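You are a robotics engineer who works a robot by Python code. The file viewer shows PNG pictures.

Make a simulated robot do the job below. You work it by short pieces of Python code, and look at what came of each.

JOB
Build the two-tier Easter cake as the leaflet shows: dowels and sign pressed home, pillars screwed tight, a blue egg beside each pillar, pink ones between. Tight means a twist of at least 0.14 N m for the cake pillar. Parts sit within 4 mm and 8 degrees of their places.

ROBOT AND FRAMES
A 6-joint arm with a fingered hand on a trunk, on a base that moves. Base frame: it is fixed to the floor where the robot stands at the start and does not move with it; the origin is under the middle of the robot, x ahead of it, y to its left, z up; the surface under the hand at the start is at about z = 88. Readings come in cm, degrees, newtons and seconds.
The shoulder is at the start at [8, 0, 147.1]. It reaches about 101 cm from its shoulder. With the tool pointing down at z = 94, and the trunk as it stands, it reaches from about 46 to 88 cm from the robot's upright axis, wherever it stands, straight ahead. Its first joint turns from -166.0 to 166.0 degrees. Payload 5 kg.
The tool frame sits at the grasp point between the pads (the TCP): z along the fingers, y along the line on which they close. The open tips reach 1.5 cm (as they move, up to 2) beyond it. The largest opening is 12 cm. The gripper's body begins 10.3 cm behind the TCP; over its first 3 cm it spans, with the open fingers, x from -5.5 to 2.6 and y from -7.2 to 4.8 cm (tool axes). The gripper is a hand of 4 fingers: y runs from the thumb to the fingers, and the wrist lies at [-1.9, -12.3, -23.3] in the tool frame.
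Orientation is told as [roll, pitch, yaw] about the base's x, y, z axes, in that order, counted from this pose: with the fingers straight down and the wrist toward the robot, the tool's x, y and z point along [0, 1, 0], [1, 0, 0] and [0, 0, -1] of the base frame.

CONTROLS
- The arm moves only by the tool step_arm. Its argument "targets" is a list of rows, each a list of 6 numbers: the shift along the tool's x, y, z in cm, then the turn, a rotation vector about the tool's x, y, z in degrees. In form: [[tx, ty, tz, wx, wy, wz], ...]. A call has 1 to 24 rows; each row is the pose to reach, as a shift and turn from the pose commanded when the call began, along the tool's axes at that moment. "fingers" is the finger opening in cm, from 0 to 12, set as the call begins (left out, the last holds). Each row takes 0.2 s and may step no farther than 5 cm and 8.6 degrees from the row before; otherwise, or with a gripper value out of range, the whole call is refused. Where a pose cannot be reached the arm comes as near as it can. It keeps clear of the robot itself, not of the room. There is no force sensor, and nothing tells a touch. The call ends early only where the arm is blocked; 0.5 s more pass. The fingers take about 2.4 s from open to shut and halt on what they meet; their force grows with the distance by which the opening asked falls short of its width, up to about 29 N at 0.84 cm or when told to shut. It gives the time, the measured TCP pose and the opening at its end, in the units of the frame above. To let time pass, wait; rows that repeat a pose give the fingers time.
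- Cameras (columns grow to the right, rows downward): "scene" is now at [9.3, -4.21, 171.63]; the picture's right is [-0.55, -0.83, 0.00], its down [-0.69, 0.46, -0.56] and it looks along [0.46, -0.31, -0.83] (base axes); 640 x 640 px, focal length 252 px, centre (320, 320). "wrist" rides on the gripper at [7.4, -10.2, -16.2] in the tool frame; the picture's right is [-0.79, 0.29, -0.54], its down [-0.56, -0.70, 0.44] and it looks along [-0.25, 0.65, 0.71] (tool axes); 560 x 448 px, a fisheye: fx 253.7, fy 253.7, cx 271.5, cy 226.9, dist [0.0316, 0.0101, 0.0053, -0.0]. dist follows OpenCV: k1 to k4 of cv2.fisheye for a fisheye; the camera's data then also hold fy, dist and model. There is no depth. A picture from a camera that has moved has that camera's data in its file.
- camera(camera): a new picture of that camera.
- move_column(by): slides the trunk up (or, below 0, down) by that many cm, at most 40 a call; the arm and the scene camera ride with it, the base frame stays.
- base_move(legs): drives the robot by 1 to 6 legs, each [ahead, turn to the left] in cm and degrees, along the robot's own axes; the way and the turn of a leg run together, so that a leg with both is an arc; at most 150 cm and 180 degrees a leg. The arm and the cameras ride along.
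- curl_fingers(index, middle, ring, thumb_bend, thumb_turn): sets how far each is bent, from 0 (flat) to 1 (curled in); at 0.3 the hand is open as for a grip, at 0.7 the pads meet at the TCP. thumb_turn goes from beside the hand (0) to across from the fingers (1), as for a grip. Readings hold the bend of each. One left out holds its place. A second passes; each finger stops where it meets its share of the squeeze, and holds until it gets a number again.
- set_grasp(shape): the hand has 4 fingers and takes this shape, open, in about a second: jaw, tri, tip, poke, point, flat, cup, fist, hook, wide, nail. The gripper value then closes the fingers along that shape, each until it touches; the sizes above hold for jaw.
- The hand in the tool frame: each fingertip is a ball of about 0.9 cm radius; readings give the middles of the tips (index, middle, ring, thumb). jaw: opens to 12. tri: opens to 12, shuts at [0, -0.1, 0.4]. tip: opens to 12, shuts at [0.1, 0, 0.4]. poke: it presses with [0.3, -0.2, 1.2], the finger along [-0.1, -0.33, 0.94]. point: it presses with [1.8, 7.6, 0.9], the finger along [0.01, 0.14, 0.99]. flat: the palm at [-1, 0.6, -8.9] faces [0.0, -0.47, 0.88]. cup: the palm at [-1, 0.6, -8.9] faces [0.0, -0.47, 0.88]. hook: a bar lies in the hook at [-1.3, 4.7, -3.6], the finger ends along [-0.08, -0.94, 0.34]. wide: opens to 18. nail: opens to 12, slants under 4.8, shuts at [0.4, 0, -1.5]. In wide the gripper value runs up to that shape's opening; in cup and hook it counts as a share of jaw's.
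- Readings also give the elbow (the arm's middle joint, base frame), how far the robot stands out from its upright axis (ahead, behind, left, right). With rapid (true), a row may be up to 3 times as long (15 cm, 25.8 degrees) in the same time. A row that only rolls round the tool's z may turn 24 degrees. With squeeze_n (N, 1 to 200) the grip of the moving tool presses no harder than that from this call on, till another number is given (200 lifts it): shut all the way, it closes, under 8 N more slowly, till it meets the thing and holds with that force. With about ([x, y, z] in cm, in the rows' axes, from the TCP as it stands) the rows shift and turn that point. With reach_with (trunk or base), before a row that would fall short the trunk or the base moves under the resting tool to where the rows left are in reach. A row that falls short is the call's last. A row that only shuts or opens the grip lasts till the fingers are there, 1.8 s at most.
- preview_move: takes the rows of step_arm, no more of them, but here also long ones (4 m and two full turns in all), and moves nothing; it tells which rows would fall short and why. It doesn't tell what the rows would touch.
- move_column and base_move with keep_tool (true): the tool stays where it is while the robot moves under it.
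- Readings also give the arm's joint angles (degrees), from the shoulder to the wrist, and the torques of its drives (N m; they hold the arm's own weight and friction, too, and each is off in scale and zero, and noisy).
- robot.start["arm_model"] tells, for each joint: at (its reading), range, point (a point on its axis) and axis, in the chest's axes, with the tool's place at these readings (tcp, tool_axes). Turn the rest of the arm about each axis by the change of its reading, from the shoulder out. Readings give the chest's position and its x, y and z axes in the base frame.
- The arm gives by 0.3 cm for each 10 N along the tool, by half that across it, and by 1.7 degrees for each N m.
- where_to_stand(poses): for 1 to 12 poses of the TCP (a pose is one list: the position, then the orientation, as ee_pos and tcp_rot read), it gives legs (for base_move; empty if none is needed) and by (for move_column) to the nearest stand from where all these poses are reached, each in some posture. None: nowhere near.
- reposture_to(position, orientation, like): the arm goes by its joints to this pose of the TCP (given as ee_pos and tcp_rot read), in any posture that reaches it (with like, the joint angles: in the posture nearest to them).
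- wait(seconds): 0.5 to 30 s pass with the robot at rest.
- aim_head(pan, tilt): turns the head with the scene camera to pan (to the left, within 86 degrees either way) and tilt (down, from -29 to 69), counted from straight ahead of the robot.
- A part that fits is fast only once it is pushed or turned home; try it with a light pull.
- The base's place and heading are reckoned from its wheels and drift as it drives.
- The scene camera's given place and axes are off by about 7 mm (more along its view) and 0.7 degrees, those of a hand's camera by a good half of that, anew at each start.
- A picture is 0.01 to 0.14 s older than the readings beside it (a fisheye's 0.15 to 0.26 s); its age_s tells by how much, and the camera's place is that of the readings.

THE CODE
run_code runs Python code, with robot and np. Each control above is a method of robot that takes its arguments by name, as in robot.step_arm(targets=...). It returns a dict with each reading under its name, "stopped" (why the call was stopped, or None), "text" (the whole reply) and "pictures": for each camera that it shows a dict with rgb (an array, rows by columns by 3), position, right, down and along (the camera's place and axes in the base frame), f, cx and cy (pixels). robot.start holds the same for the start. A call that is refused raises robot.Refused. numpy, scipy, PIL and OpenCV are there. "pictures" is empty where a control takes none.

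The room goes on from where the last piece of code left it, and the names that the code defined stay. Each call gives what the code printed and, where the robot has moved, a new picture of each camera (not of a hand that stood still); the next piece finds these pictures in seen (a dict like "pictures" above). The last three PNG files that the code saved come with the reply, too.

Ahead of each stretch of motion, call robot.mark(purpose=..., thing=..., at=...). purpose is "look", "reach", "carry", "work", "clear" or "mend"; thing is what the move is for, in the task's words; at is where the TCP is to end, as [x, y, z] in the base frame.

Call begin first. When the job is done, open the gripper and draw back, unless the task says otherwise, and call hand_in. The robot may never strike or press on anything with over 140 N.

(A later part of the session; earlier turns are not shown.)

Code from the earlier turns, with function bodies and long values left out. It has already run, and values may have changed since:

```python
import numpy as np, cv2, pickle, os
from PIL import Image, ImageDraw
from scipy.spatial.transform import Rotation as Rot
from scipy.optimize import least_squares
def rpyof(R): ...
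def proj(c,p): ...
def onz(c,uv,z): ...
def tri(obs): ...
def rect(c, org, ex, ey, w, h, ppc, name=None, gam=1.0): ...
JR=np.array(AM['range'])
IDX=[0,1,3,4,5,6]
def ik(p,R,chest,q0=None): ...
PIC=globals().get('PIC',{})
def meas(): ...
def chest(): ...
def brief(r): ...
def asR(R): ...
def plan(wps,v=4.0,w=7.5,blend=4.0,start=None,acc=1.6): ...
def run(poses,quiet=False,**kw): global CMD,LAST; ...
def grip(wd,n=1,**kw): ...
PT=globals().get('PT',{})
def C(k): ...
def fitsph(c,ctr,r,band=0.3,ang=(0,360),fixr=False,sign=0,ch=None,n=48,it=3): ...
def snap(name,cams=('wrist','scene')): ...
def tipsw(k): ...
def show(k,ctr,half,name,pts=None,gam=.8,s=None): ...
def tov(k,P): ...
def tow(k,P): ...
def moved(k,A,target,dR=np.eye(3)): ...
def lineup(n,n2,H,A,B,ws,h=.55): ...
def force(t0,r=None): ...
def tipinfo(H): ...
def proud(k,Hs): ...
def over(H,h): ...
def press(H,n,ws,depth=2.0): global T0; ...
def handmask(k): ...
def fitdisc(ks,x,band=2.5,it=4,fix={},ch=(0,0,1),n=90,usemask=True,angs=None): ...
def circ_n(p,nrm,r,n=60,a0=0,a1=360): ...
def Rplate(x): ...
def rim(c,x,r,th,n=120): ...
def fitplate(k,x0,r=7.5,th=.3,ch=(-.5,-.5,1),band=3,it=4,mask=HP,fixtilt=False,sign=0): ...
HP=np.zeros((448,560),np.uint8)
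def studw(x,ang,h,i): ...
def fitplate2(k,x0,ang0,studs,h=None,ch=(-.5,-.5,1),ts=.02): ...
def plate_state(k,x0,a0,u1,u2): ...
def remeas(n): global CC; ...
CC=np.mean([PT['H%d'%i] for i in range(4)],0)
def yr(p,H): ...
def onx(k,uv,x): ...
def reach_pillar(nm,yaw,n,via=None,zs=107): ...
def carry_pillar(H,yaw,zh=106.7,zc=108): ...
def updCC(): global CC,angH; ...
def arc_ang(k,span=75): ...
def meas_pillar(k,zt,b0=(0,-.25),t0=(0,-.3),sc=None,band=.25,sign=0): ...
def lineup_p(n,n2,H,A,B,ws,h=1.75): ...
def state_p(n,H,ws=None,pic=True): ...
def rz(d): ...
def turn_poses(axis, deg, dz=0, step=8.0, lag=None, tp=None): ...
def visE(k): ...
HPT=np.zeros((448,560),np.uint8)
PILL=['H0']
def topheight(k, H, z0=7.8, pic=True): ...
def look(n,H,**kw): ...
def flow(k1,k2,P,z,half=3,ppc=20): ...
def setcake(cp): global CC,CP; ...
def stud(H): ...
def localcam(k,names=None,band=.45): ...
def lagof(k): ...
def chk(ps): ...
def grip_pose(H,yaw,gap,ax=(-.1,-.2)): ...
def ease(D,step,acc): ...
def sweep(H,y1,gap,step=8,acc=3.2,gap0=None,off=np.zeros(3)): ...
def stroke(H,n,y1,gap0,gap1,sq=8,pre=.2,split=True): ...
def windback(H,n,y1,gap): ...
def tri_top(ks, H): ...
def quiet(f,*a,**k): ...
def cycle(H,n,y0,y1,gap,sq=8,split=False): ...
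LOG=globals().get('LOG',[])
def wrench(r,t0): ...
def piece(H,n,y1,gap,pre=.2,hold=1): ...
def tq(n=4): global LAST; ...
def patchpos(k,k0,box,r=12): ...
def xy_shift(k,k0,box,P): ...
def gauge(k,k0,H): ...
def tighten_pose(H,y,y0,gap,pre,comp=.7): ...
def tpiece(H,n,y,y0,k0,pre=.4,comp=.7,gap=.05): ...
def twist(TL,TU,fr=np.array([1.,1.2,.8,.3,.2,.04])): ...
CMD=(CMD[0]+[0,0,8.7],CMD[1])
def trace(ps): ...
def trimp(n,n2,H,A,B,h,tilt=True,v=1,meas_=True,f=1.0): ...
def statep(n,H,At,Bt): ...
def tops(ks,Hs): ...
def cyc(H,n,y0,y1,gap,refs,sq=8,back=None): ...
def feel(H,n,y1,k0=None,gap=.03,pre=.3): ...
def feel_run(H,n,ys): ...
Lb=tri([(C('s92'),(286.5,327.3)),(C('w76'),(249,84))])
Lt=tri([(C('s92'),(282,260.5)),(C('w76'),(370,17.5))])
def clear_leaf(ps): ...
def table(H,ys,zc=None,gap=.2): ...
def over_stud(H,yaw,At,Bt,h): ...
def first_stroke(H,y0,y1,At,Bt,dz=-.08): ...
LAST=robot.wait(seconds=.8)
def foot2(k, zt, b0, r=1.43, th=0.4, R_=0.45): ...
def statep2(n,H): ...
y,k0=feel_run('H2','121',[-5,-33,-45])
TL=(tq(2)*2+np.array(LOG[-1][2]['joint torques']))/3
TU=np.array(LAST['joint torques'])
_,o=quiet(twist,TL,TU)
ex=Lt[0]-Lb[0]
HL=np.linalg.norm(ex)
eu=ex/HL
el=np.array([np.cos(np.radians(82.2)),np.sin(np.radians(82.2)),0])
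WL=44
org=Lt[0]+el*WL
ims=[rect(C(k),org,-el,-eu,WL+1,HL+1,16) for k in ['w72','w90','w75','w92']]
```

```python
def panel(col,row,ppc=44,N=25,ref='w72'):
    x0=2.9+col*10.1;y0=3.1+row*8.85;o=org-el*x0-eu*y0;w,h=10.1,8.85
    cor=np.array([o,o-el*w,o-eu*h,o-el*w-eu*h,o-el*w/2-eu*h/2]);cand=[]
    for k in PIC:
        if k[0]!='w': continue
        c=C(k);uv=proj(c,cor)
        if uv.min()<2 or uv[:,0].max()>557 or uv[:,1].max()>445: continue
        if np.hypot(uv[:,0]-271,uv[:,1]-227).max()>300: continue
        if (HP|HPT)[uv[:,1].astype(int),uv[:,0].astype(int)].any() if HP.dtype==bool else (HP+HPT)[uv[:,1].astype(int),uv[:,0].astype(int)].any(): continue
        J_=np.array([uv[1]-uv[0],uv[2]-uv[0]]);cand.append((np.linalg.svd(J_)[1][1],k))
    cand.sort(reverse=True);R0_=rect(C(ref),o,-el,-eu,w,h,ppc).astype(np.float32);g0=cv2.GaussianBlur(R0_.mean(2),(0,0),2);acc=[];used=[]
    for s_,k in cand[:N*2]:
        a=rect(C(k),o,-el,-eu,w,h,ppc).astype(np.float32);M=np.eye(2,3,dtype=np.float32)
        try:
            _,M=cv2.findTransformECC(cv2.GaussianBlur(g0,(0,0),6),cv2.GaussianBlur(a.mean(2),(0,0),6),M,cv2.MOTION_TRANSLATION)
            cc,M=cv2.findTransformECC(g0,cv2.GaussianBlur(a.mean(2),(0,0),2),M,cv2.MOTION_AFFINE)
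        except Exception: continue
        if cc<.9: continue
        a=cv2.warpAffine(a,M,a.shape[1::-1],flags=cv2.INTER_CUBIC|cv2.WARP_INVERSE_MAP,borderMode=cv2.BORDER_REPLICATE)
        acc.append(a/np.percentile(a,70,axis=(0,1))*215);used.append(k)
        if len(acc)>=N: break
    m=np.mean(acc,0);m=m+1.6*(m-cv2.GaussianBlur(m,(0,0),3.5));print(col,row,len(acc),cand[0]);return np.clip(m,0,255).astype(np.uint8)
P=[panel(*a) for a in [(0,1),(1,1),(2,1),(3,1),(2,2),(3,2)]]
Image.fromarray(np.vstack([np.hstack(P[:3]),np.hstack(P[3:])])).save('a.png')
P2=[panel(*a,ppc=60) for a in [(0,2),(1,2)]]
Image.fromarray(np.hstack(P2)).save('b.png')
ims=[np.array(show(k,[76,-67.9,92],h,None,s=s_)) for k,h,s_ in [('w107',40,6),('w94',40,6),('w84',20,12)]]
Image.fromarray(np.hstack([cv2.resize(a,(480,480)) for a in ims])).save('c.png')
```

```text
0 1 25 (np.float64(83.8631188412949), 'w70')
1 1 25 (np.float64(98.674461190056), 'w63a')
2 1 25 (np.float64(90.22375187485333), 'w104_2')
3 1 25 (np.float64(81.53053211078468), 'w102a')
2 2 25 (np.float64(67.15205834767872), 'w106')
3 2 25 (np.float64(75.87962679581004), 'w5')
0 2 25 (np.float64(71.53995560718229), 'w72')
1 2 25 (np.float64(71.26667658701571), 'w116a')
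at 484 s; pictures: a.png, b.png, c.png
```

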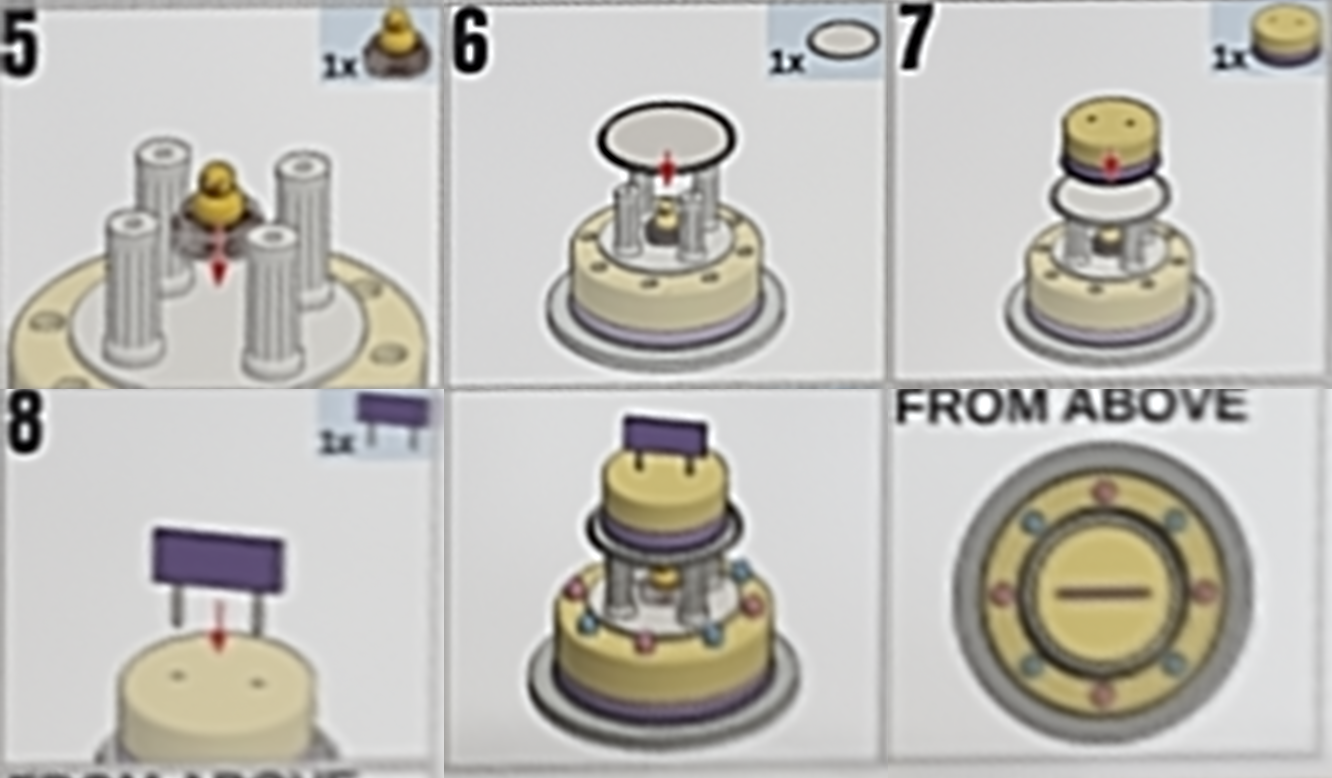

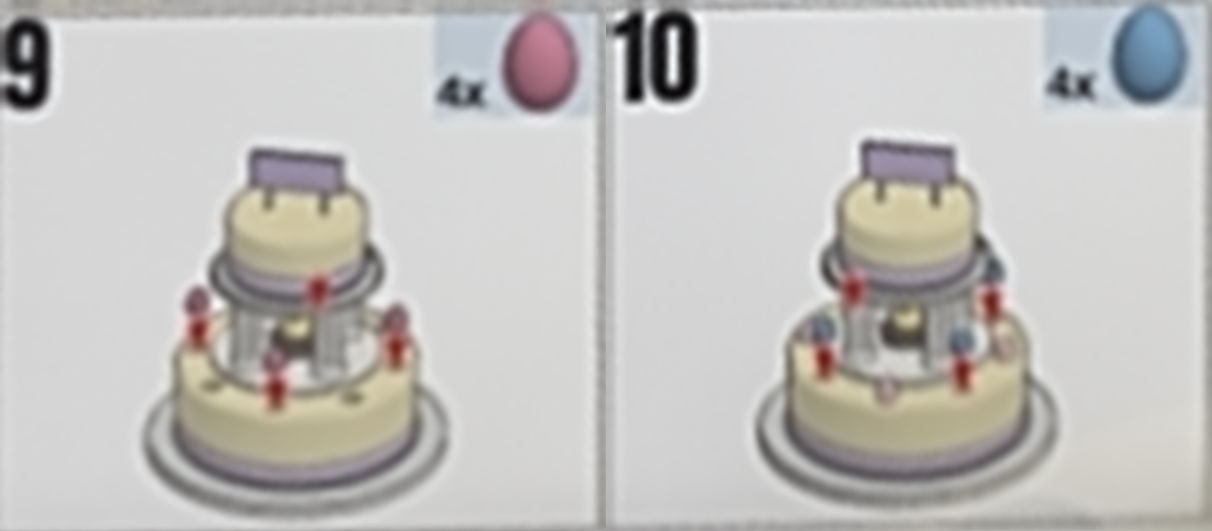

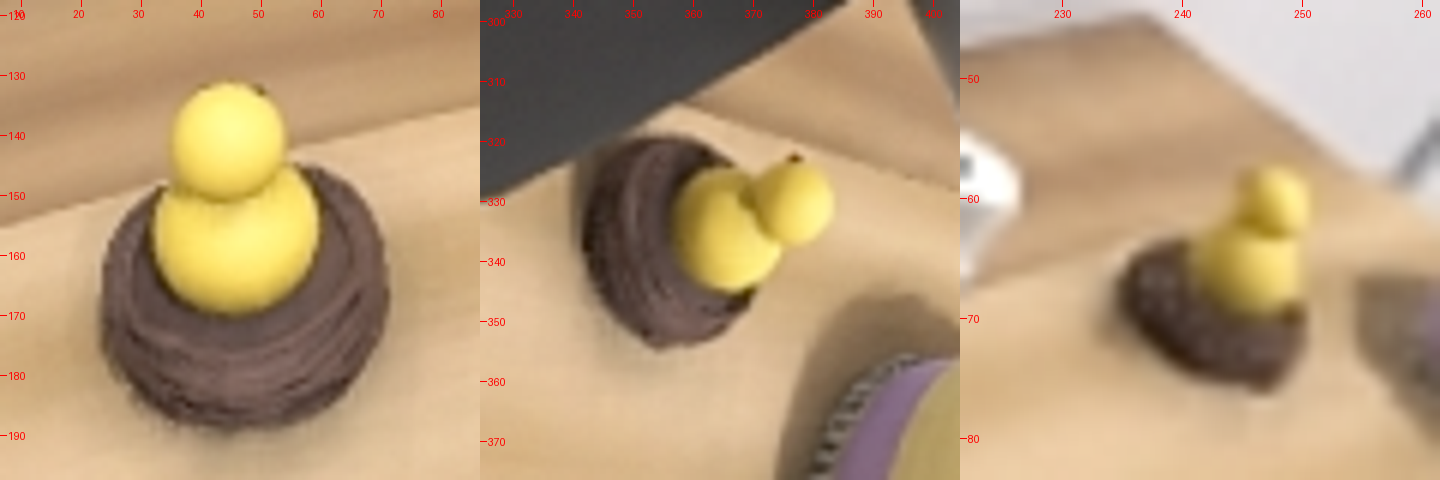

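```python
ks=['w107','w108','w109','w93','w94']
hd=np.array([76.2,-67.9,93.7]);bd=np.array([76,-67.9,92])
hd=tri([(C('w107'),(44.5,140.7)),(C('w94'),(377,330))])[0];bd=tri([(C('w107'),(46,156.3)),(C('w94'),(366.5,334.5))])[0];print(hd,bd)
for it in range(2):
    oh=[];ob=[]
    for k in ks:
        f=fitsph(C(k),hd,.85,band=.2,ch=(.5,.5,-1));g=fitsph(C(k),bd,1.25,band=.2,ch=(.5,.5,-1));oh.append((C(k),f['uv']));ob.append((C(k),g['uv']))
        if it: print(k,'head r %.2f %.3f'%(f['r'],f['mad']),'body r %.2f %.3f'%(g['r'],g['mad']))
    hd,e=tri(oh);bd,e2=tri(ob)
print(hd,e,bd,e2)
ims=[np.array(show(k,hd,h,None,s=s_,gam=1)) for k,h,s_ in [('w107',16,15),('w109',16,15),('w94',16,15)]]
ims2=[np.array(show(k,hd-[0,0,1],h,None,s=s_,gam=1)) for k,h,s_ in [('w106',12,20),('w5',12,20),('w2',12,20)]]
Image.fromarray(np.vstack([np.hstack([cv2.resize(a,(480,480)) for a in ims]),np.hstack([cv2.resize(a,(480,480)) for a in ims2])])).save('a.png')
out=[]
for k in PIC:
    if k[0]=='w':
        c=C(k);u=proj(c,hd)
        if 5<u[0]<555 and 5<u[1]<443 and not HPT[int(u[1]),int(u[0])]: d=c['position']-hd;out.append((round(np.linalg.norm(d)),k,round(np.degrees(np.arctan2(d[1],d[0])))))
print(sorted(out)[:25])
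```

```text
[ 76.61 -68.06  93.71] [ 76.29 -67.91  92.08]
w107 head r 0.80 0.025 body r 1.27 0.018
w108 head r 0.80 0.019 body r 1.28 0.016
w109 head r 0.81 0.025 body r 1.28 0.020
w93 head r 0.88 0.017 body r 1.29 0.028
w94 head r 0.87 0.015 body r 1.27 0.024
[ 76.6  -68.02  93.74] [array([-0.4, -0.1]), array([0.1, 1.2]), array([0.1, 1.2]), array([ 0.4, -0.6]), array([ 0.7, -0.6])] [ 76.31 -67.89  92.18] [array([-0.3, -0.7]), array([0.1, 0.5]), array([0.2, 0.7]), array([-0.1, -0.2]), array([ 0.4, -0.2])]
[(26, 'w107', 168), (26, 'w108', 167), (26, 'w109', 167), (34, 'w93', 99), (34, 'w94', 99), (41, 'w16', 128), (46, 'w1', 170), (67, 'w101a', 94), (67, 'w102a', 94), (67, 'w103a', 94), (68, 'w100a', 94), (68, 'w105', 95), (68, 'w106', 95), (71, 'w104_2', 98), (73, 'w42', 114), (73, 'w63am', 110), (74, 'w116a', 105), (74, 'w117a', 105), (74, 'w118a', 105), (74, 'w119a', 105), (74, 'w120a', 105), (74, 'w58m', 110), (75, 'w46', 113), (75, 'w662', 109), (76, 'w55', 95)]
at 484 s; pictures: a.png
```

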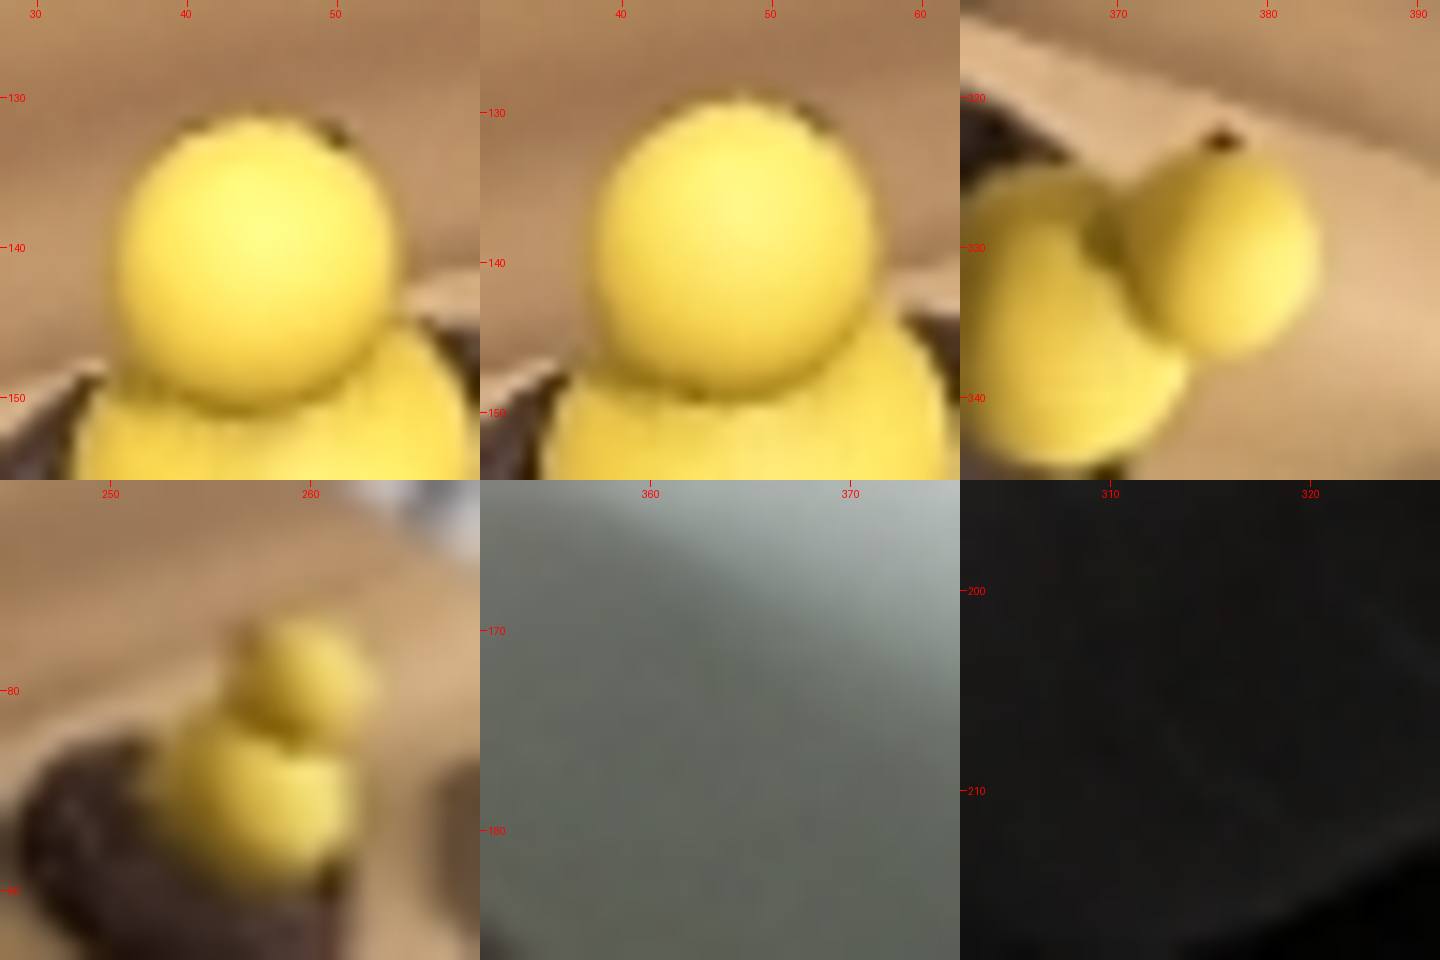

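```python
for k in ['w1','w4','w6','w8','w16','w20','w31','w34','w37','w41','w44','w47']: print(k,PIC[k]['rpy'],PIC[k]['ee'],PIC[k]['tips'].round(1).tolist())
def yr2(p,H,base=None,tilt=0,qmin=20):
    c0=chest();cp_=np.r_[c0[0][:2] if base is None else base,H];cR_=c0[1];ch=(cp_,cR_);sh=cp_+cR_@np.array([8,0,0]);az=np.degrees(np.arctan2(p[1]-sh[1],p[0]-sh[0]))
    Rt=Rot.from_rotvec([np.radians(tilt),0,0]).as_matrix()
    q,e,pts=ik(p,asR(az)@Rt,ch,np.array([-az-7,20,0,100,0,-85,0]));out=[]
    if e>.05: return None
    for sg in(-1,1):
        qq=q.copy();last=0
        for d in range(4,200,4):
            q2,e,pts=ik(p,asR(az+sg*d)@Rt,ch,qq)
            if e>0.05 or np.abs(q2-qq).max()>14 or np.minimum(q2-JR[:,0],JR[:,1]-q2)[IDX].min()<2.5 or q2[3]<qmin: break
            qq=q2;last=sg*d
        out.append(int(round(az+last)))
    return out
for H in [156,153,150,147,143,139,135,130,125]:
    print(H,'pick',yr2(np.array([76.6,-68,94.2]),H),yr2(np.array([76.6,-68,94.2]),H,tilt=-10),yr2(np.array([76.6,-68,94.2]),H,tilt=10),'place',yr2(np.r_[CC[:2],102],H),yr2(np.r_[CC[:2],110.5],H))
```

```text
w1 [ 0.   0.  -7.1] [ 58.12 -71.51 114.52] [[0.8, 6.8, 0.4], [-1.4, 6.9, 0.5], [-3.6, 6.9, -0.0], [0.0, -6.9, 0.2]]
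w4 [ -0.1  -0.1 -30. ] [ 54.42 -40.79  95.49] [[1.0, 0.5, 0.5], [-1.1, 1.0, 0.5], [-3.3, -0.9, -6.8], [0.0, -1.0, 0.3]]
w6 [ -0.1  -0.1 -30. ] [ 55.15 -40.8  106.24] [[1.2, 0.5, 0.5], [-1.2, 1.0, 0.5], [-3.3, -0.5, -7.8], [0.0, -0.9, 0.3]]
w8 [ -2.4  -4.  -14.7] [ 64.44  -7.6  103.55] [[1.0, 0.2, 0.4], [-1.1, 1.0, 0.5], [-3.3, -0.5, -7.8], [0.0, -0.9, 0.3]]
w16 [ -0.2  -0.1 -54.7] [ 53.52 -51.54  95.28] [[1.1, 2.3, 0.5], [-1.1, 2.3, 0.3], [-3.3, -0.9, -6.6], [0.1, -2.3, 0.3]]
w20 [ 0.   0.  -3.1] [ 52.25 -57.09  95.55] [[1.2, 2.2, 0.3], [-1.2, 2.4, 0.5], [-3.2, -0.7, -6.6], [0.0, -2.4, 0.3]]
w31 [  4.8 -17.4 -15.9] [64.37 -8.08 98.78] [[0.4, 0.2, 0.3], [-1.2, -0.4, -5.6], [-3.4, -0.8, -6.5], [0.8, -0.4, -4.9]]
w34 [  5.7 -18.4 -15.9] [57.3  -6.38 97.75] [[0.4, 0.1, 0.4], [-1.2, -0.4, -5.6], [-3.4, -0.8, -6.5], [0.8, -0.4, -4.9]]
w37 [  5.  -17.4 -15.8] [ 55.86 -13.81 102.23] [[0.4, 0.1, 0.4], [-1.2, -0.4, -5.6], [-3.4, -0.8, -6.5], [0.8, -0.4, -4.9]]
w41 [ 0.  0. 14.] [ 64.57 -61.72  93.82] [[0.8, 7.8, -0.0], [-1.4, 8.0, -0.1], [-3.5, 7.7, -0.3], [0.0, -8.3, -0.5]]
w44 [ 0.7 -1.   8.5] [60.44 -9.89 98.23] [[0.8, 7.9, -0.1], [-1.4, 8.0, -0.1], [-3.6, 7.4, -0.2], [0.1, -8.2, -0.6]]
w47 [ 0.1  0.2 25. ] [ 49.61 -52.95  96.22] [[1.1, 3.2, 0.5], [-1.2, 3.1, 0.5], [-3.2, -0.8, -6.6], [0.1, -3.3, 0.3]]
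156 pick None [-23, -23] None place [-95, 129] [-63, 149]
153 pick None [-51, -7] None place [-103, 137] [-55, 121]
150 pick [-51, -15] [-63, 1] None place [-71, 141] [-47, 109]
147 pick [-63, -3] [-71, 9] None place [-63, 149] [-39, 101]
143 pick [-75, 9] [-79, 17] [-51, -23] place [-51, 113] [-31, 89]
139 pick [-79, 17] [-83, 25] [-67, -3] place [-43, 101] [-15, 73]
135 pick [-87, 21] [-87, 29] [-79, 5] place [-31, 89] [25, 45]
130 pick [-91, 29] [-91, 33] [-87, 13] place [-11, 73] None
125 pick [-95, 29] [-95, 37] [-91, 17] place [25, 25] None
at 484 s; pictures: none, as the robot has not moved
```

```python
def feas(p,R,H,q0):
    c0=chest();q,e,_=ik(p,R,(np.r_[c0[0][:2],H],c0[1]),np.array(q0,float));return min(np.minimum(q-JR[:,0],JR[:,1]-q)[IDX].min(),q[3]-18) if e<.05 else -99,q
def Rt(tx,ty): return Rot.from_rotvec(np.radians([tx,ty,0])).as_matrix()
for yaw in [156,164]:
  for tx in [0,5,10,15]:
    for ty in [-10,0,10]:
        row=[]
        for H in [150,153,156]:
            m=[feas(np.r_[CC[:2],z],asR(yaw)@Rt(tx,ty),H,[-25,50,0,40,25,-110,-135])[0] for z in (102,110)];row.append([round(v) for v in m])
        pk=[H for H in range(156,124,-2) if feas(np.array([76.6,-68,94.2]),asR(yaw-173)@Rt(tx,ty),H,[15,40,0,40,5,-50,-5])[0]>3][:1]
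        print(yaw,tx,ty,row,pk)
```

```text
156 0 -10 [[4, -99], [4, -99], [-99, 1]] [150]
156 0 0 [[-99, -99], [-99, 2], [-99, -99]] [150]
156 0 10 [[-99, -99], [-99, -99], [-99, -99]] [148]
156 5 -10 [[2, -99], [7, -99], [13, -99]] [148]
156 5 0 [[7, -99], [-99, -99], [-99, 2]] [146]
156 5 10 [[-99, -99], [-99, -99], [-99, -99]] [144]
156 10 -10 [[2, -99], [6, -99], [11, -99]] [142]
156 10 0 [[3, -99], [9, -99], [1, -99]] [142]
156 10 10 [[-99, -99], [-99, 1], [-99, -99]] [138]
156 15 -10 [[2, -99], [6, -99], [11, -99]] [136]
156 15 0 [[2, -99], [7, -99], [12, -99]] [134]
156 15 10 [[7, -99], [-99, -99], [-99, 2]] [128]
164 0 -10 [[1, -99], [-99, -99], [-99, 2]] [150]
164 0 0 [[-99, -99], [-99, -99], [-99, -99]] [148]
164 0 10 [[-99, -99], [-99, -99], [-99, -99]] [144]
164 5 -10 [[2, -99], [7, -99], [-6, -99]] [148]
164 5 0 [[-99, -99], [-99, -99], [-99, 3]] [144]
164 5 10 [[-99, -99], [-99, -99], [-99, -99]] [140]
164 10 -10 [[0, -99], [5, -99], [11, -99]] [144]
164 10 0 [[2, -99], [9, -99], [-99, -99]] [140]
164 10 10 [[-99, -99], [-99, 0], [-99, -99]] [134]
164 15 -10 [[0, -99], [5, -99], [9, -99]] [136]
164 15 0 [[1, -99], [6, -99], [12, -99]] [130]
164 15 10 [[6, -99], [-99, -99], [-99, 1]] []
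at 484 s; pictures: none, as the robot has not moved
```

```python
for ty in [0,6,10,14]:
    for py in [-94,-98,-104]:
        pk=[(H,round(feas(np.array([76.6,-68,94.2]),asR(py)@Rt(0,ty),H,[5,70,0,30,-50,-60,70])[0])) for H in range(144,118,-4)]
        pl=[(H,[round(feas(np.r_[CC[:2],z],asR(py+176)@Rt(0,ty),H,[-25,30,0,80,35,-100,-60])[0]) for z in (102,110.5)]) for H in (147,152,156)]
        print(ty,py,pk,pl)
print(asR(-98)@Rt(0,10)@np.array([-1.9,-12.3,-23.3]),asR(-98)@np.array([-1.9,-12.3,-23.3]))
show('w108',(265,350),28,'a.png',gam=.8)
```

```text
0 -94 [(144, -99), (140, -99), (136, -99), (132, -99), (128, 6), (124, 11), (120, 14)] [(147, [18, 9]), (152, [24, 14]), (156, [29, 19])]
0 -98 [(144, -99), (140, -99), (136, -99), (132, -99), (128, -99), (124, -2), (120, 4)] [(147, [20, 10]), (152, [26, 16]), (156, [31, 20])]
0 -104 [(144, -99), (140, -99), (136, -99), (132, -99), (128, -99), (124, -99), (120, -99)] [(147, [22, 12]), (152, [28, 17]), (156, [33, 22])]
6 -94 [(144, -99), (140, -6), (136, 14), (132, 21), (128, 24), (124, 21), (120, 17)] [(147, [16, 7]), (152, [22, 12]), (156, [27, 17])]
6 -98 [(144, -99), (140, -99), (136, 5), (132, 15), (128, 20), (124, 20), (120, 17)] [(147, [18, 9]), (152, [24, 14]), (156, [29, 18])]
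6 -104 [(144, -99), (140, -99), (136, -99), (132, -6), (128, 9), (124, 14), (120, 16)] [(147, [20, 10]), (152, [26, 16]), (156, [31, 20])]
10 -94 [(144, -6), (140, 16), (136, 24), (132, 29), (128, 24), (124, 21), (120, 17)] [(147, [15, 7]), (152, [21, 11]), (156, [26, 16])]
10 -98 [(144, -99), (140, 9), (136, 19), (132, 25), (128, 24), (124, 20), (120, 17)] [(147, [17, 8]), (152, [22, 13]), (156, [28, 17])]
10 -104 [(144, -99), (140, -99), (136, 8), (132, 17), (128, 22), (124, 19), (120, 16)] [(147, [19, 9]), (152, [24, 15]), (156, [30, 19])]
14 -94 [(144, 15), (140, 25), (136, 31), (132, 30), (128, 25), (124, 22), (120, 18)] [(147, [15, 6]), (152, [20, 11]), (156, [26, 15])]
14 -98 [(144, 8), (140, 20), (136, 27), (132, 28), (128, 24), (124, 21), (120, 17)] [(147, [16, 7]), (152, [22, 12]), (156, [27, 16])]
14 -104 [(144, -99), (140, 10), (136, 20), (132, 26), (128, 23), (124, 19), (120, 16)] [(147, [18, 9]), (152, [24, 14]), (156, [29, 18])]
[-4.15 13.   22.62] [-0.17 12.44 23.3 ]
at 484 s; pictures: a.png
```

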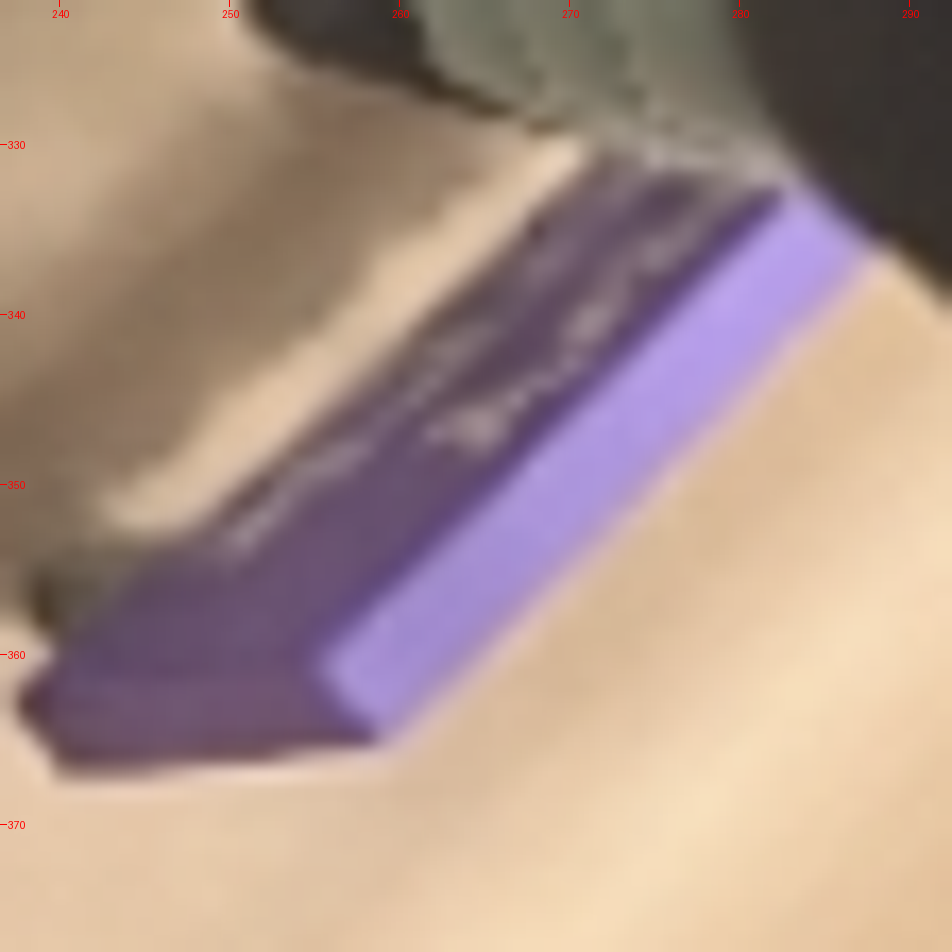

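```python
HD=np.array([76.6,-68.02,93.74]);Rc=asR(-98)@Rt(0,10)
tg=HD-Rc@np.array([.15,0,.45])
DZ=17.5;hov=tg+[0,0,DZ+4.0]
s=CMD[0];y0=rpyof(CMD[1])[2]
wp=[([s[0],s[1],108.3],y0+4,3),([64,-30,111],asR(-52)@Rt(0,2)),([73,-55,114.5],asR(-82)@Rt(0,8)),(hov,Rc)]
ps=plan(wp,blend=3);ok=chk(ps);clear_leaf(ps);print([p for p,R in ps[:4]])
if ok:
    robot.mark(purpose="reach",thing="chick",at=[float(v) for v in tg])
    run(ps,squeeze_n=8)
    LAST=robot.set_grasp(shape='tip');print(LAST['fingertips'],LAST['bend'])
else: trace(ps)
```

```text
rows 18 err 0.00 step 9 margin 10 [  8.  57.   0.  41. -36. -85.  85.]
leaflet [23.41 18.79 21.7  19.37 26.72 31.14 24.37 34.57]
[array([ 56.43, -13.16, 105.16]), array([ 56.63, -13.61, 107.76]), array([ 58.01, -16.66, 108.86]), array([ 59.61, -20.23, 109.43])]
t 488.2 pos [76.04, -68.03, 115.25] rot [10.0, 0.4, -97.9] w 3.67 q [8.1, 56.3, 0.0, 42.9, -35.3, -85.3, 84.7] stop None
[[0.1, 6.78, 0.32], [-1.23, -0.39, -5.07], [-3.33, -0.94, -6.49], [-0.01, -6.9, 0.38]] [0.3, 0.91, 0.95, 0.33, 0.97]
at 489 s; pictures: scene, wrist
```

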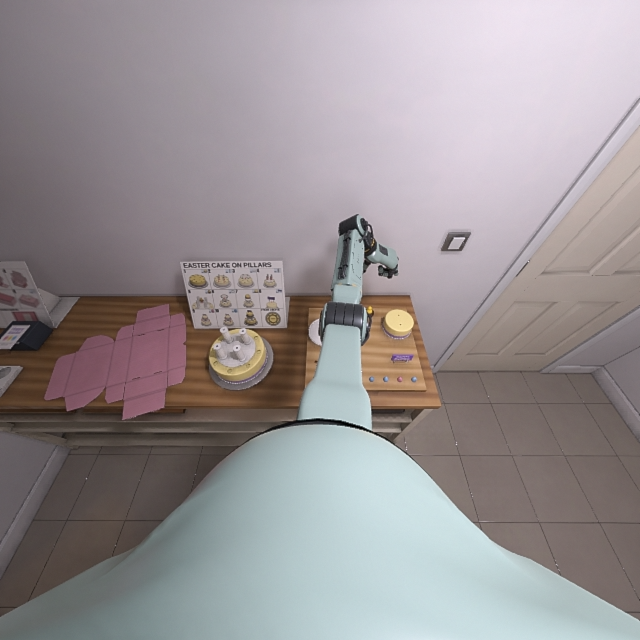

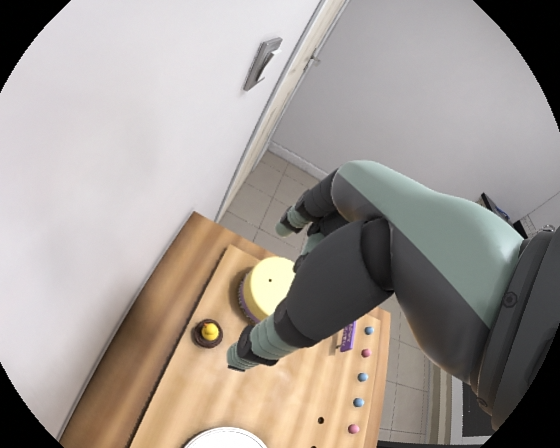

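```python
snap('124')
LAST=robot.curl_fingers(index=.57,thumb_bend=.585,middle=.48,ring=.58);print(LAST['fingertips'],LAST['bend'],LAST['gripper_width'])
snap('125')
tw=tipsw('w125')-[0,0,DZ+4];print(tw,np.linalg.norm(tw[:,:2]-[66.7,-77.9],axis=1))
show('s125',meas()[0]+[0,0,3],30,'a.png',gam=.7)
```

```text
[[0.89, 5.06, 0.87], [-1.15, -0.27, -4.44], [-3.37, -0.67, -5.54], [0.58, -4.41, 0.59]] [0.39, 0.87, 0.9, 0.38, 0.97] 8.0
[[ 76.26 -73.13  93.17]
 [ 74.08 -67.46  98.05]
 [ 71.78 -66.74  98.75]
 [ 77.21 -63.7   93.41]] [10.69 12.79 12.26 17.66]
at 490 s; pictures: scene, wrist, a.png
```

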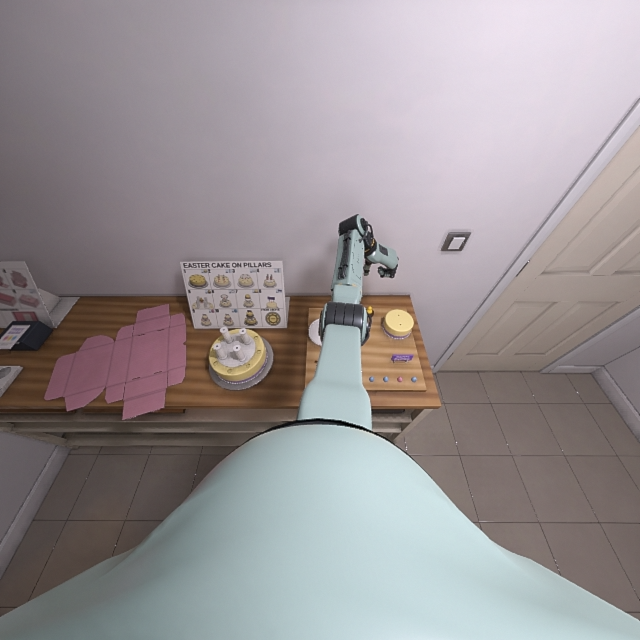

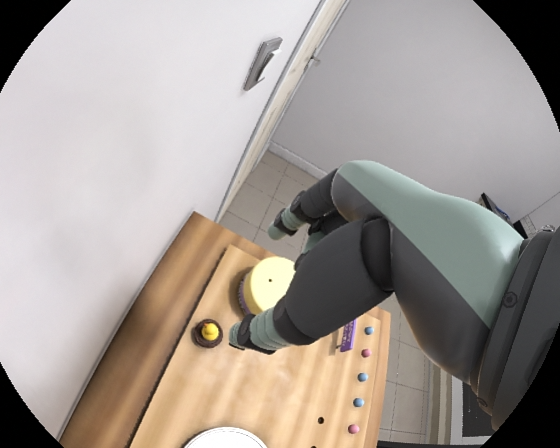

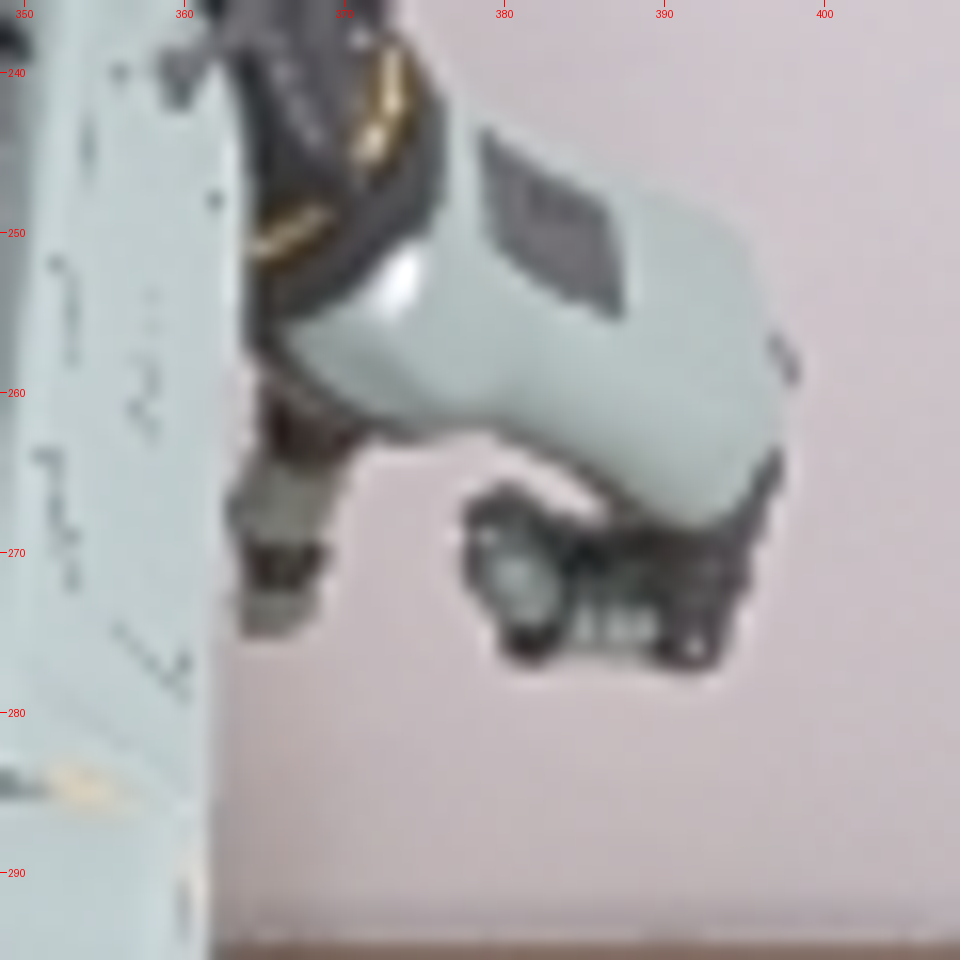

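```python
LAST=robot.move_column(by=-DZ);brief(LAST);print(LAST['fingertips'],LAST['bend'],LAST['chest position'])
CMD=(CMD[0]-[0,0,DZ],CMD[1]);print(CMD[0])
snap('126');k='w126'
f=fitsph(C(k),HD,.83,band=.3,ch=(.5,.5,-1));print(f['r'],f['mad'],tov(k,f['c']),tov(k,HD))
show(k,HD,60,'a.png',pts=[f['e']],gam=.9)
show('s126',meas()[0]+[0,0,1],32,'b.png',gam=.7)
```

```text
t 493.3 pos [75.97, -68.02, 98.01] rot [10.0, 0.1, -97.8] w 5.71 q [8.0, 56.3, 0.0, 42.9, -35.4, -85.1, 84.8] stop None
[[0.8, 4.29, 0.86], [-1.28, 1.98, -1.96], [-3.67, 0.82, -2.89], [0.65, -2.92, 0.53]] [0.45, 0.73, 0.77, 0.6, 0.98] [-3.89, -35.92, 138.41]
[ 76.38 -67.99  98.16]
0.8244282030690266 0.014798921876412994 [-0.14 -0.24  4.33] [-0.08 -0.25  4.36]
at 493 s; pictures: scene, wrist, a.png, b.png
```

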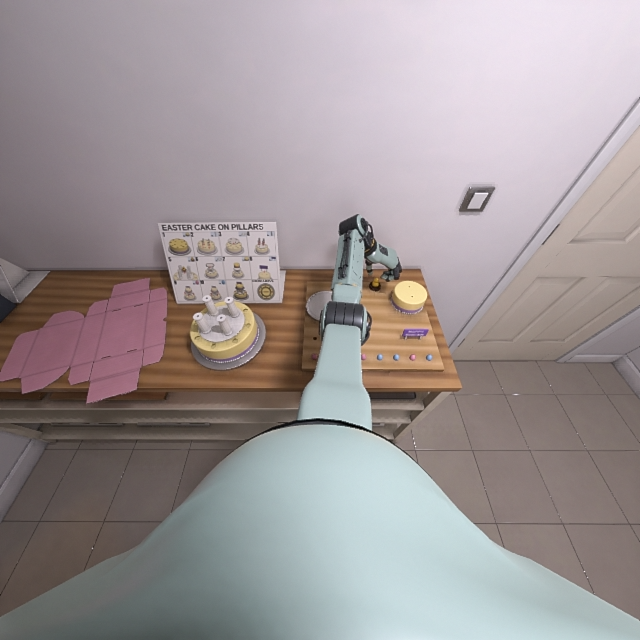

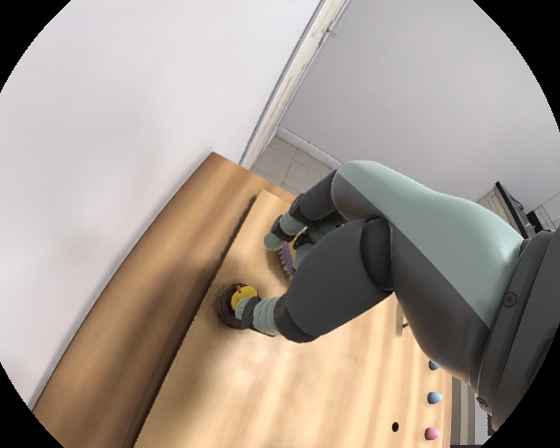

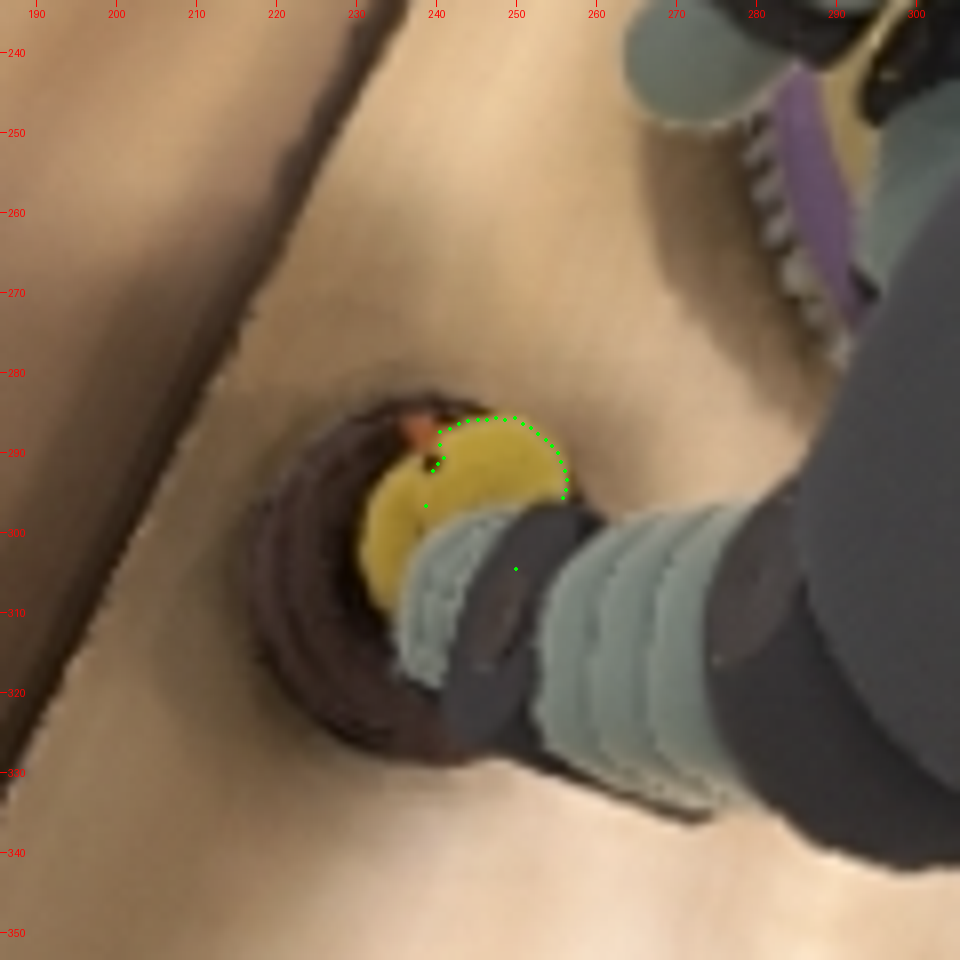

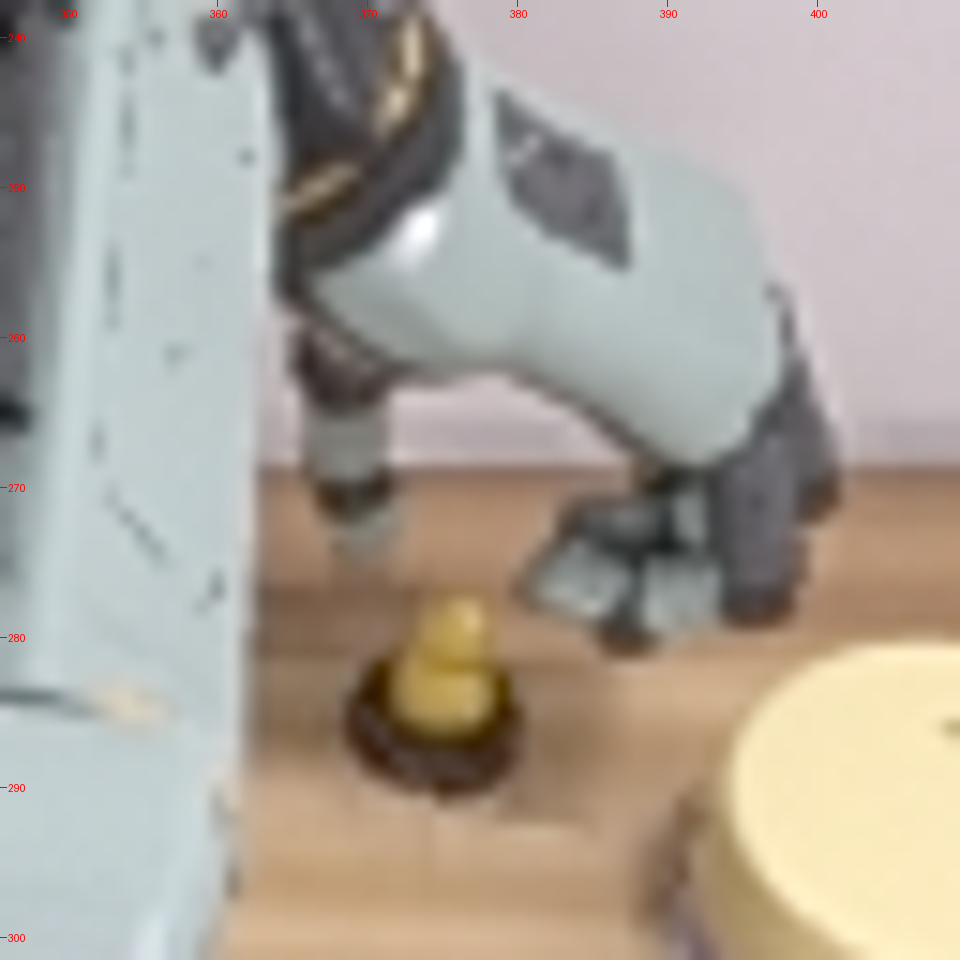

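```python
LAST=robot.wait(seconds=1.0);print(LAST['fingertips'],LAST['bend']);print(LAST['text'][:600])
c=C('w126');HD2=f['c']
for z in [-.2,-.1,0,.1]:
    b=onz(c,(238.2,287.4),HD2[2]+z)-HD2;print(z,b,np.degrees(np.arctan2(b[1],b[0])))
```

```text
[[0.8, 4.29, 0.86], [-1.29, 2.37, -1.55], [-3.63, 0.86, -2.5], [0.65, -2.92, 0.53]] [0.45, 0.71, 0.76, 0.6, 0.98]
clock: 494.3
ee_pos: [76.16, -68.08, 98.03]
tcp_rot: [10.0, 0.1, -97.8]
gripper_width: 5.72
shape: fingers
bend: [0.45, 0.71, 0.76, 0.6, 0.98]
fingertips: [[0.8, 4.29, 0.86], [-1.29, 2.37, -1.55], [-3.63, 0.86, -2.5], [0.65, -2.92, 0.53]]
joint angles: [8.0, 56.2, 0.0, 42.9, -35.4, -85.0, 84.8]
joint torques: [0.34, 30.79, -2.2, 9.42, -1.22, 0.26, -0.08]
elbow: [39.22, -45.94, 119.02]
trunk travel left (down, up): [-66.2, 17.8]
robot x, y, heading: [-3.75, -35.61, -7.3]
stands out: [89.3, 29.6, 33.8, 33.8]
chest position: [-3.86, -35.93, 138.41]
chest axes: [[0.9925, -0.1226, -0.0001], [0.1226
-0.2 [ 0.98 -0.46 -0.2 ] -25.175055455483566
-0.1 [ 1.   -0.41 -0.1 ] -22.554297120666572
0 [ 1.02 -0.37  0.  ] -19.936884954270663
0.1 [ 1.04 -0.32  0.1 ] -17.33367092010594
at 494 s; pictures: scene, wrist
```

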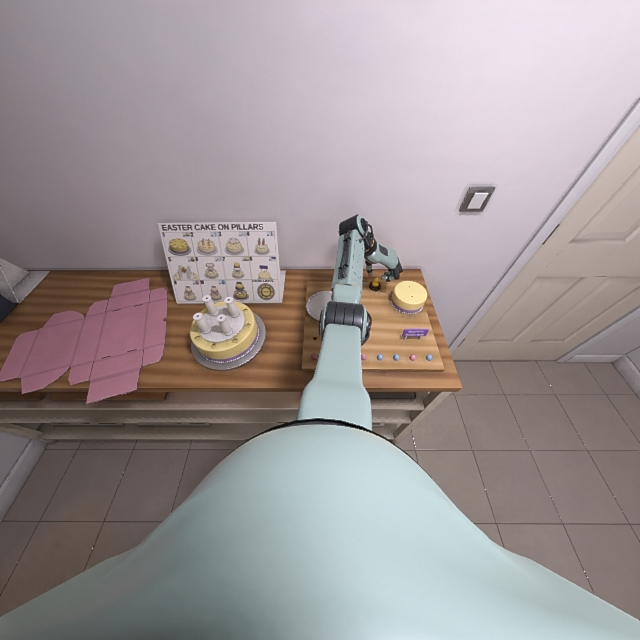

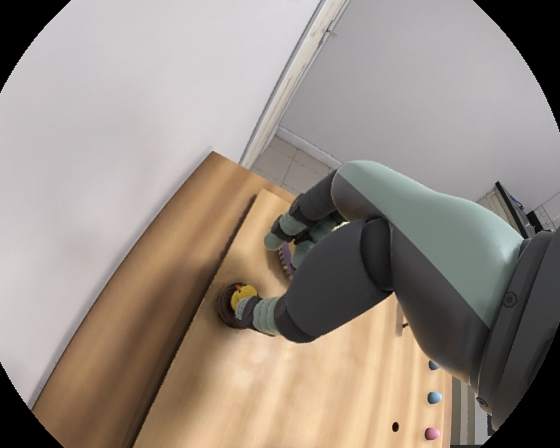

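```python
snap('127');
oh={}
for k in ['w107','w109','w94','w127']:
    oh[k]=fitsph(C(k),HD,.83,band=.2,ch=(.5,.5,-1))['c']
obs=[('w107','R',(49.8,132.6)),('w107','L',(40.4,132.0)),('w109','R',(53.0,130.4)),('w109','L',(43.8,129.8)),('w94','B',(376.8,322.8)),('w127','B',(238.2,287.4)),('w127','L',(239.3,291.4))]
def res(x):
    yaw,ef,es,ez,bf,bz=x;o=[]
    for k,n,uv in obs:
        v={'R':[ef,-es,ez],'L':[ef,es,ez],'B':[bf,0,bz]}[n];o.append(proj(C(k),oh[k]+rz(yaw)@np.array(v))-uv)
    return np.r_[np.concatenate(o)/.4,(np.linalg.norm([ef,es,ez])-.85)/.05]
s_=least_squares(res,[-15,.6,.4,.25,1,0]);print(s_.x,np.sqrt(np.diag(np.linalg.inv(s_.jac.T@s_.jac))),s_.fun)
ims=[np.array(show(k,oh[k],16,None,s=15,gam=1)) for k in ['w127','w94','w107']]
Image.fromarray(np.hstack([cv2.resize(a,(480,480)) for a in ims])).save('a.png')
print([(n,PT[n]) for n in PT if n.startswith('h')])
```

```text
[-24.7    0.73   0.43   0.29   1.08  -0.13] [1.21 0.03 0.02 0.04 0.03 0.06] [ 0.19 -1.06  0.12  0.89 -0.68 -0.22 -1.35  1.65 -0.55  1.56  0.06 -1.62  0.47 -1.33  0.99]
[('h0', array([ 69.39, -78.48,  96.12])), ('h1', array([ 64.49, -77.79,  96.12])), ('head', array([ 76.3 , -68.  ,  94.34]))]
at 494 s; pictures: a.png
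```

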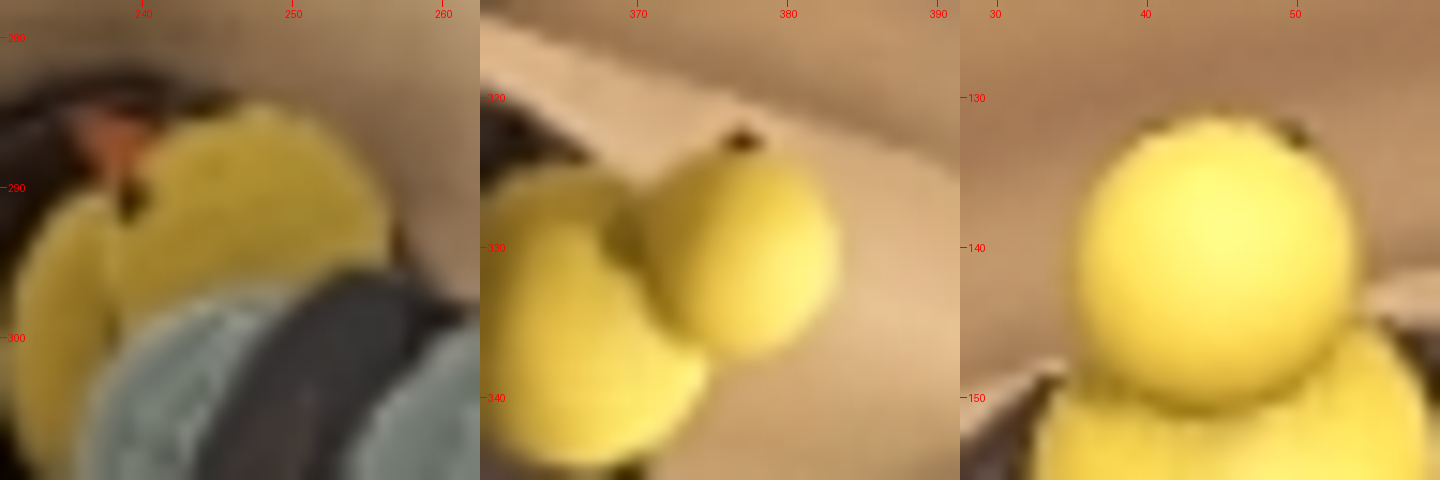

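```python
HD=.5*(oh['w127']+HD);print(HD)
for py in [-106,-110,-114]:
    print(py,[(ty,[round(feas(HD+[0,0,z]-asR(py)@Rt(0,ty)@np.array([.7,0,.55]),asR(py)@Rt(0,ty),138.4,LAST['joint angles'])[0]) for z in (0,3)]) for ty in (10,12,14)])
PY=-109;TY=13;Rc=asR(PY)@Rt(0,TY)
lag=CMD[0]-meas()[0];print(lag)
tg=HD-Rc@np.array([.72,.1,.6])+np.array([.2,0,.12])
ps=plan([(tg+[0,0,3.2],Rc)],v=2,w=4);ok=chk(ps)
if ok:
    run(ps+ps[-1:]*2,squeeze_n=25);print(LAST['fingertips'],LAST['bend'])
```

```text
[ 76.64 -68.07  93.75]
-106 [(10, [3, 13]), (12, [12, 19]), (14, [18, 23])]
-110 [(10, [-99, 2]), (12, [-1, 12]), (14, [10, 18])]
-114 [(10, [-99, -99]), (12, [-99, -4]), (14, [-99, 10])]
[0.22 0.09 0.13]
rows 4 err 0.00 step 5 margin 29 [  7.  60.   0.  34. -38. -86. 100.]
t 496.0 pos [75.87, -67.59, 97.33] rot [12.9, 0.0, -108.7] w 4.37 q [6.7, 58.7, 0.0, 36.2, -38.0, -86.6, 98.8] stop None
[[0.83, 2.98, 0.45], [-1.4, 3.7, 0.23], [-3.44, 1.91, -0.78], [0.61, -2.94, 0.39]] [0.56, 0.52, 0.68, 0.57, 0.98]
at 496 s; pictures: scene, wrist
```

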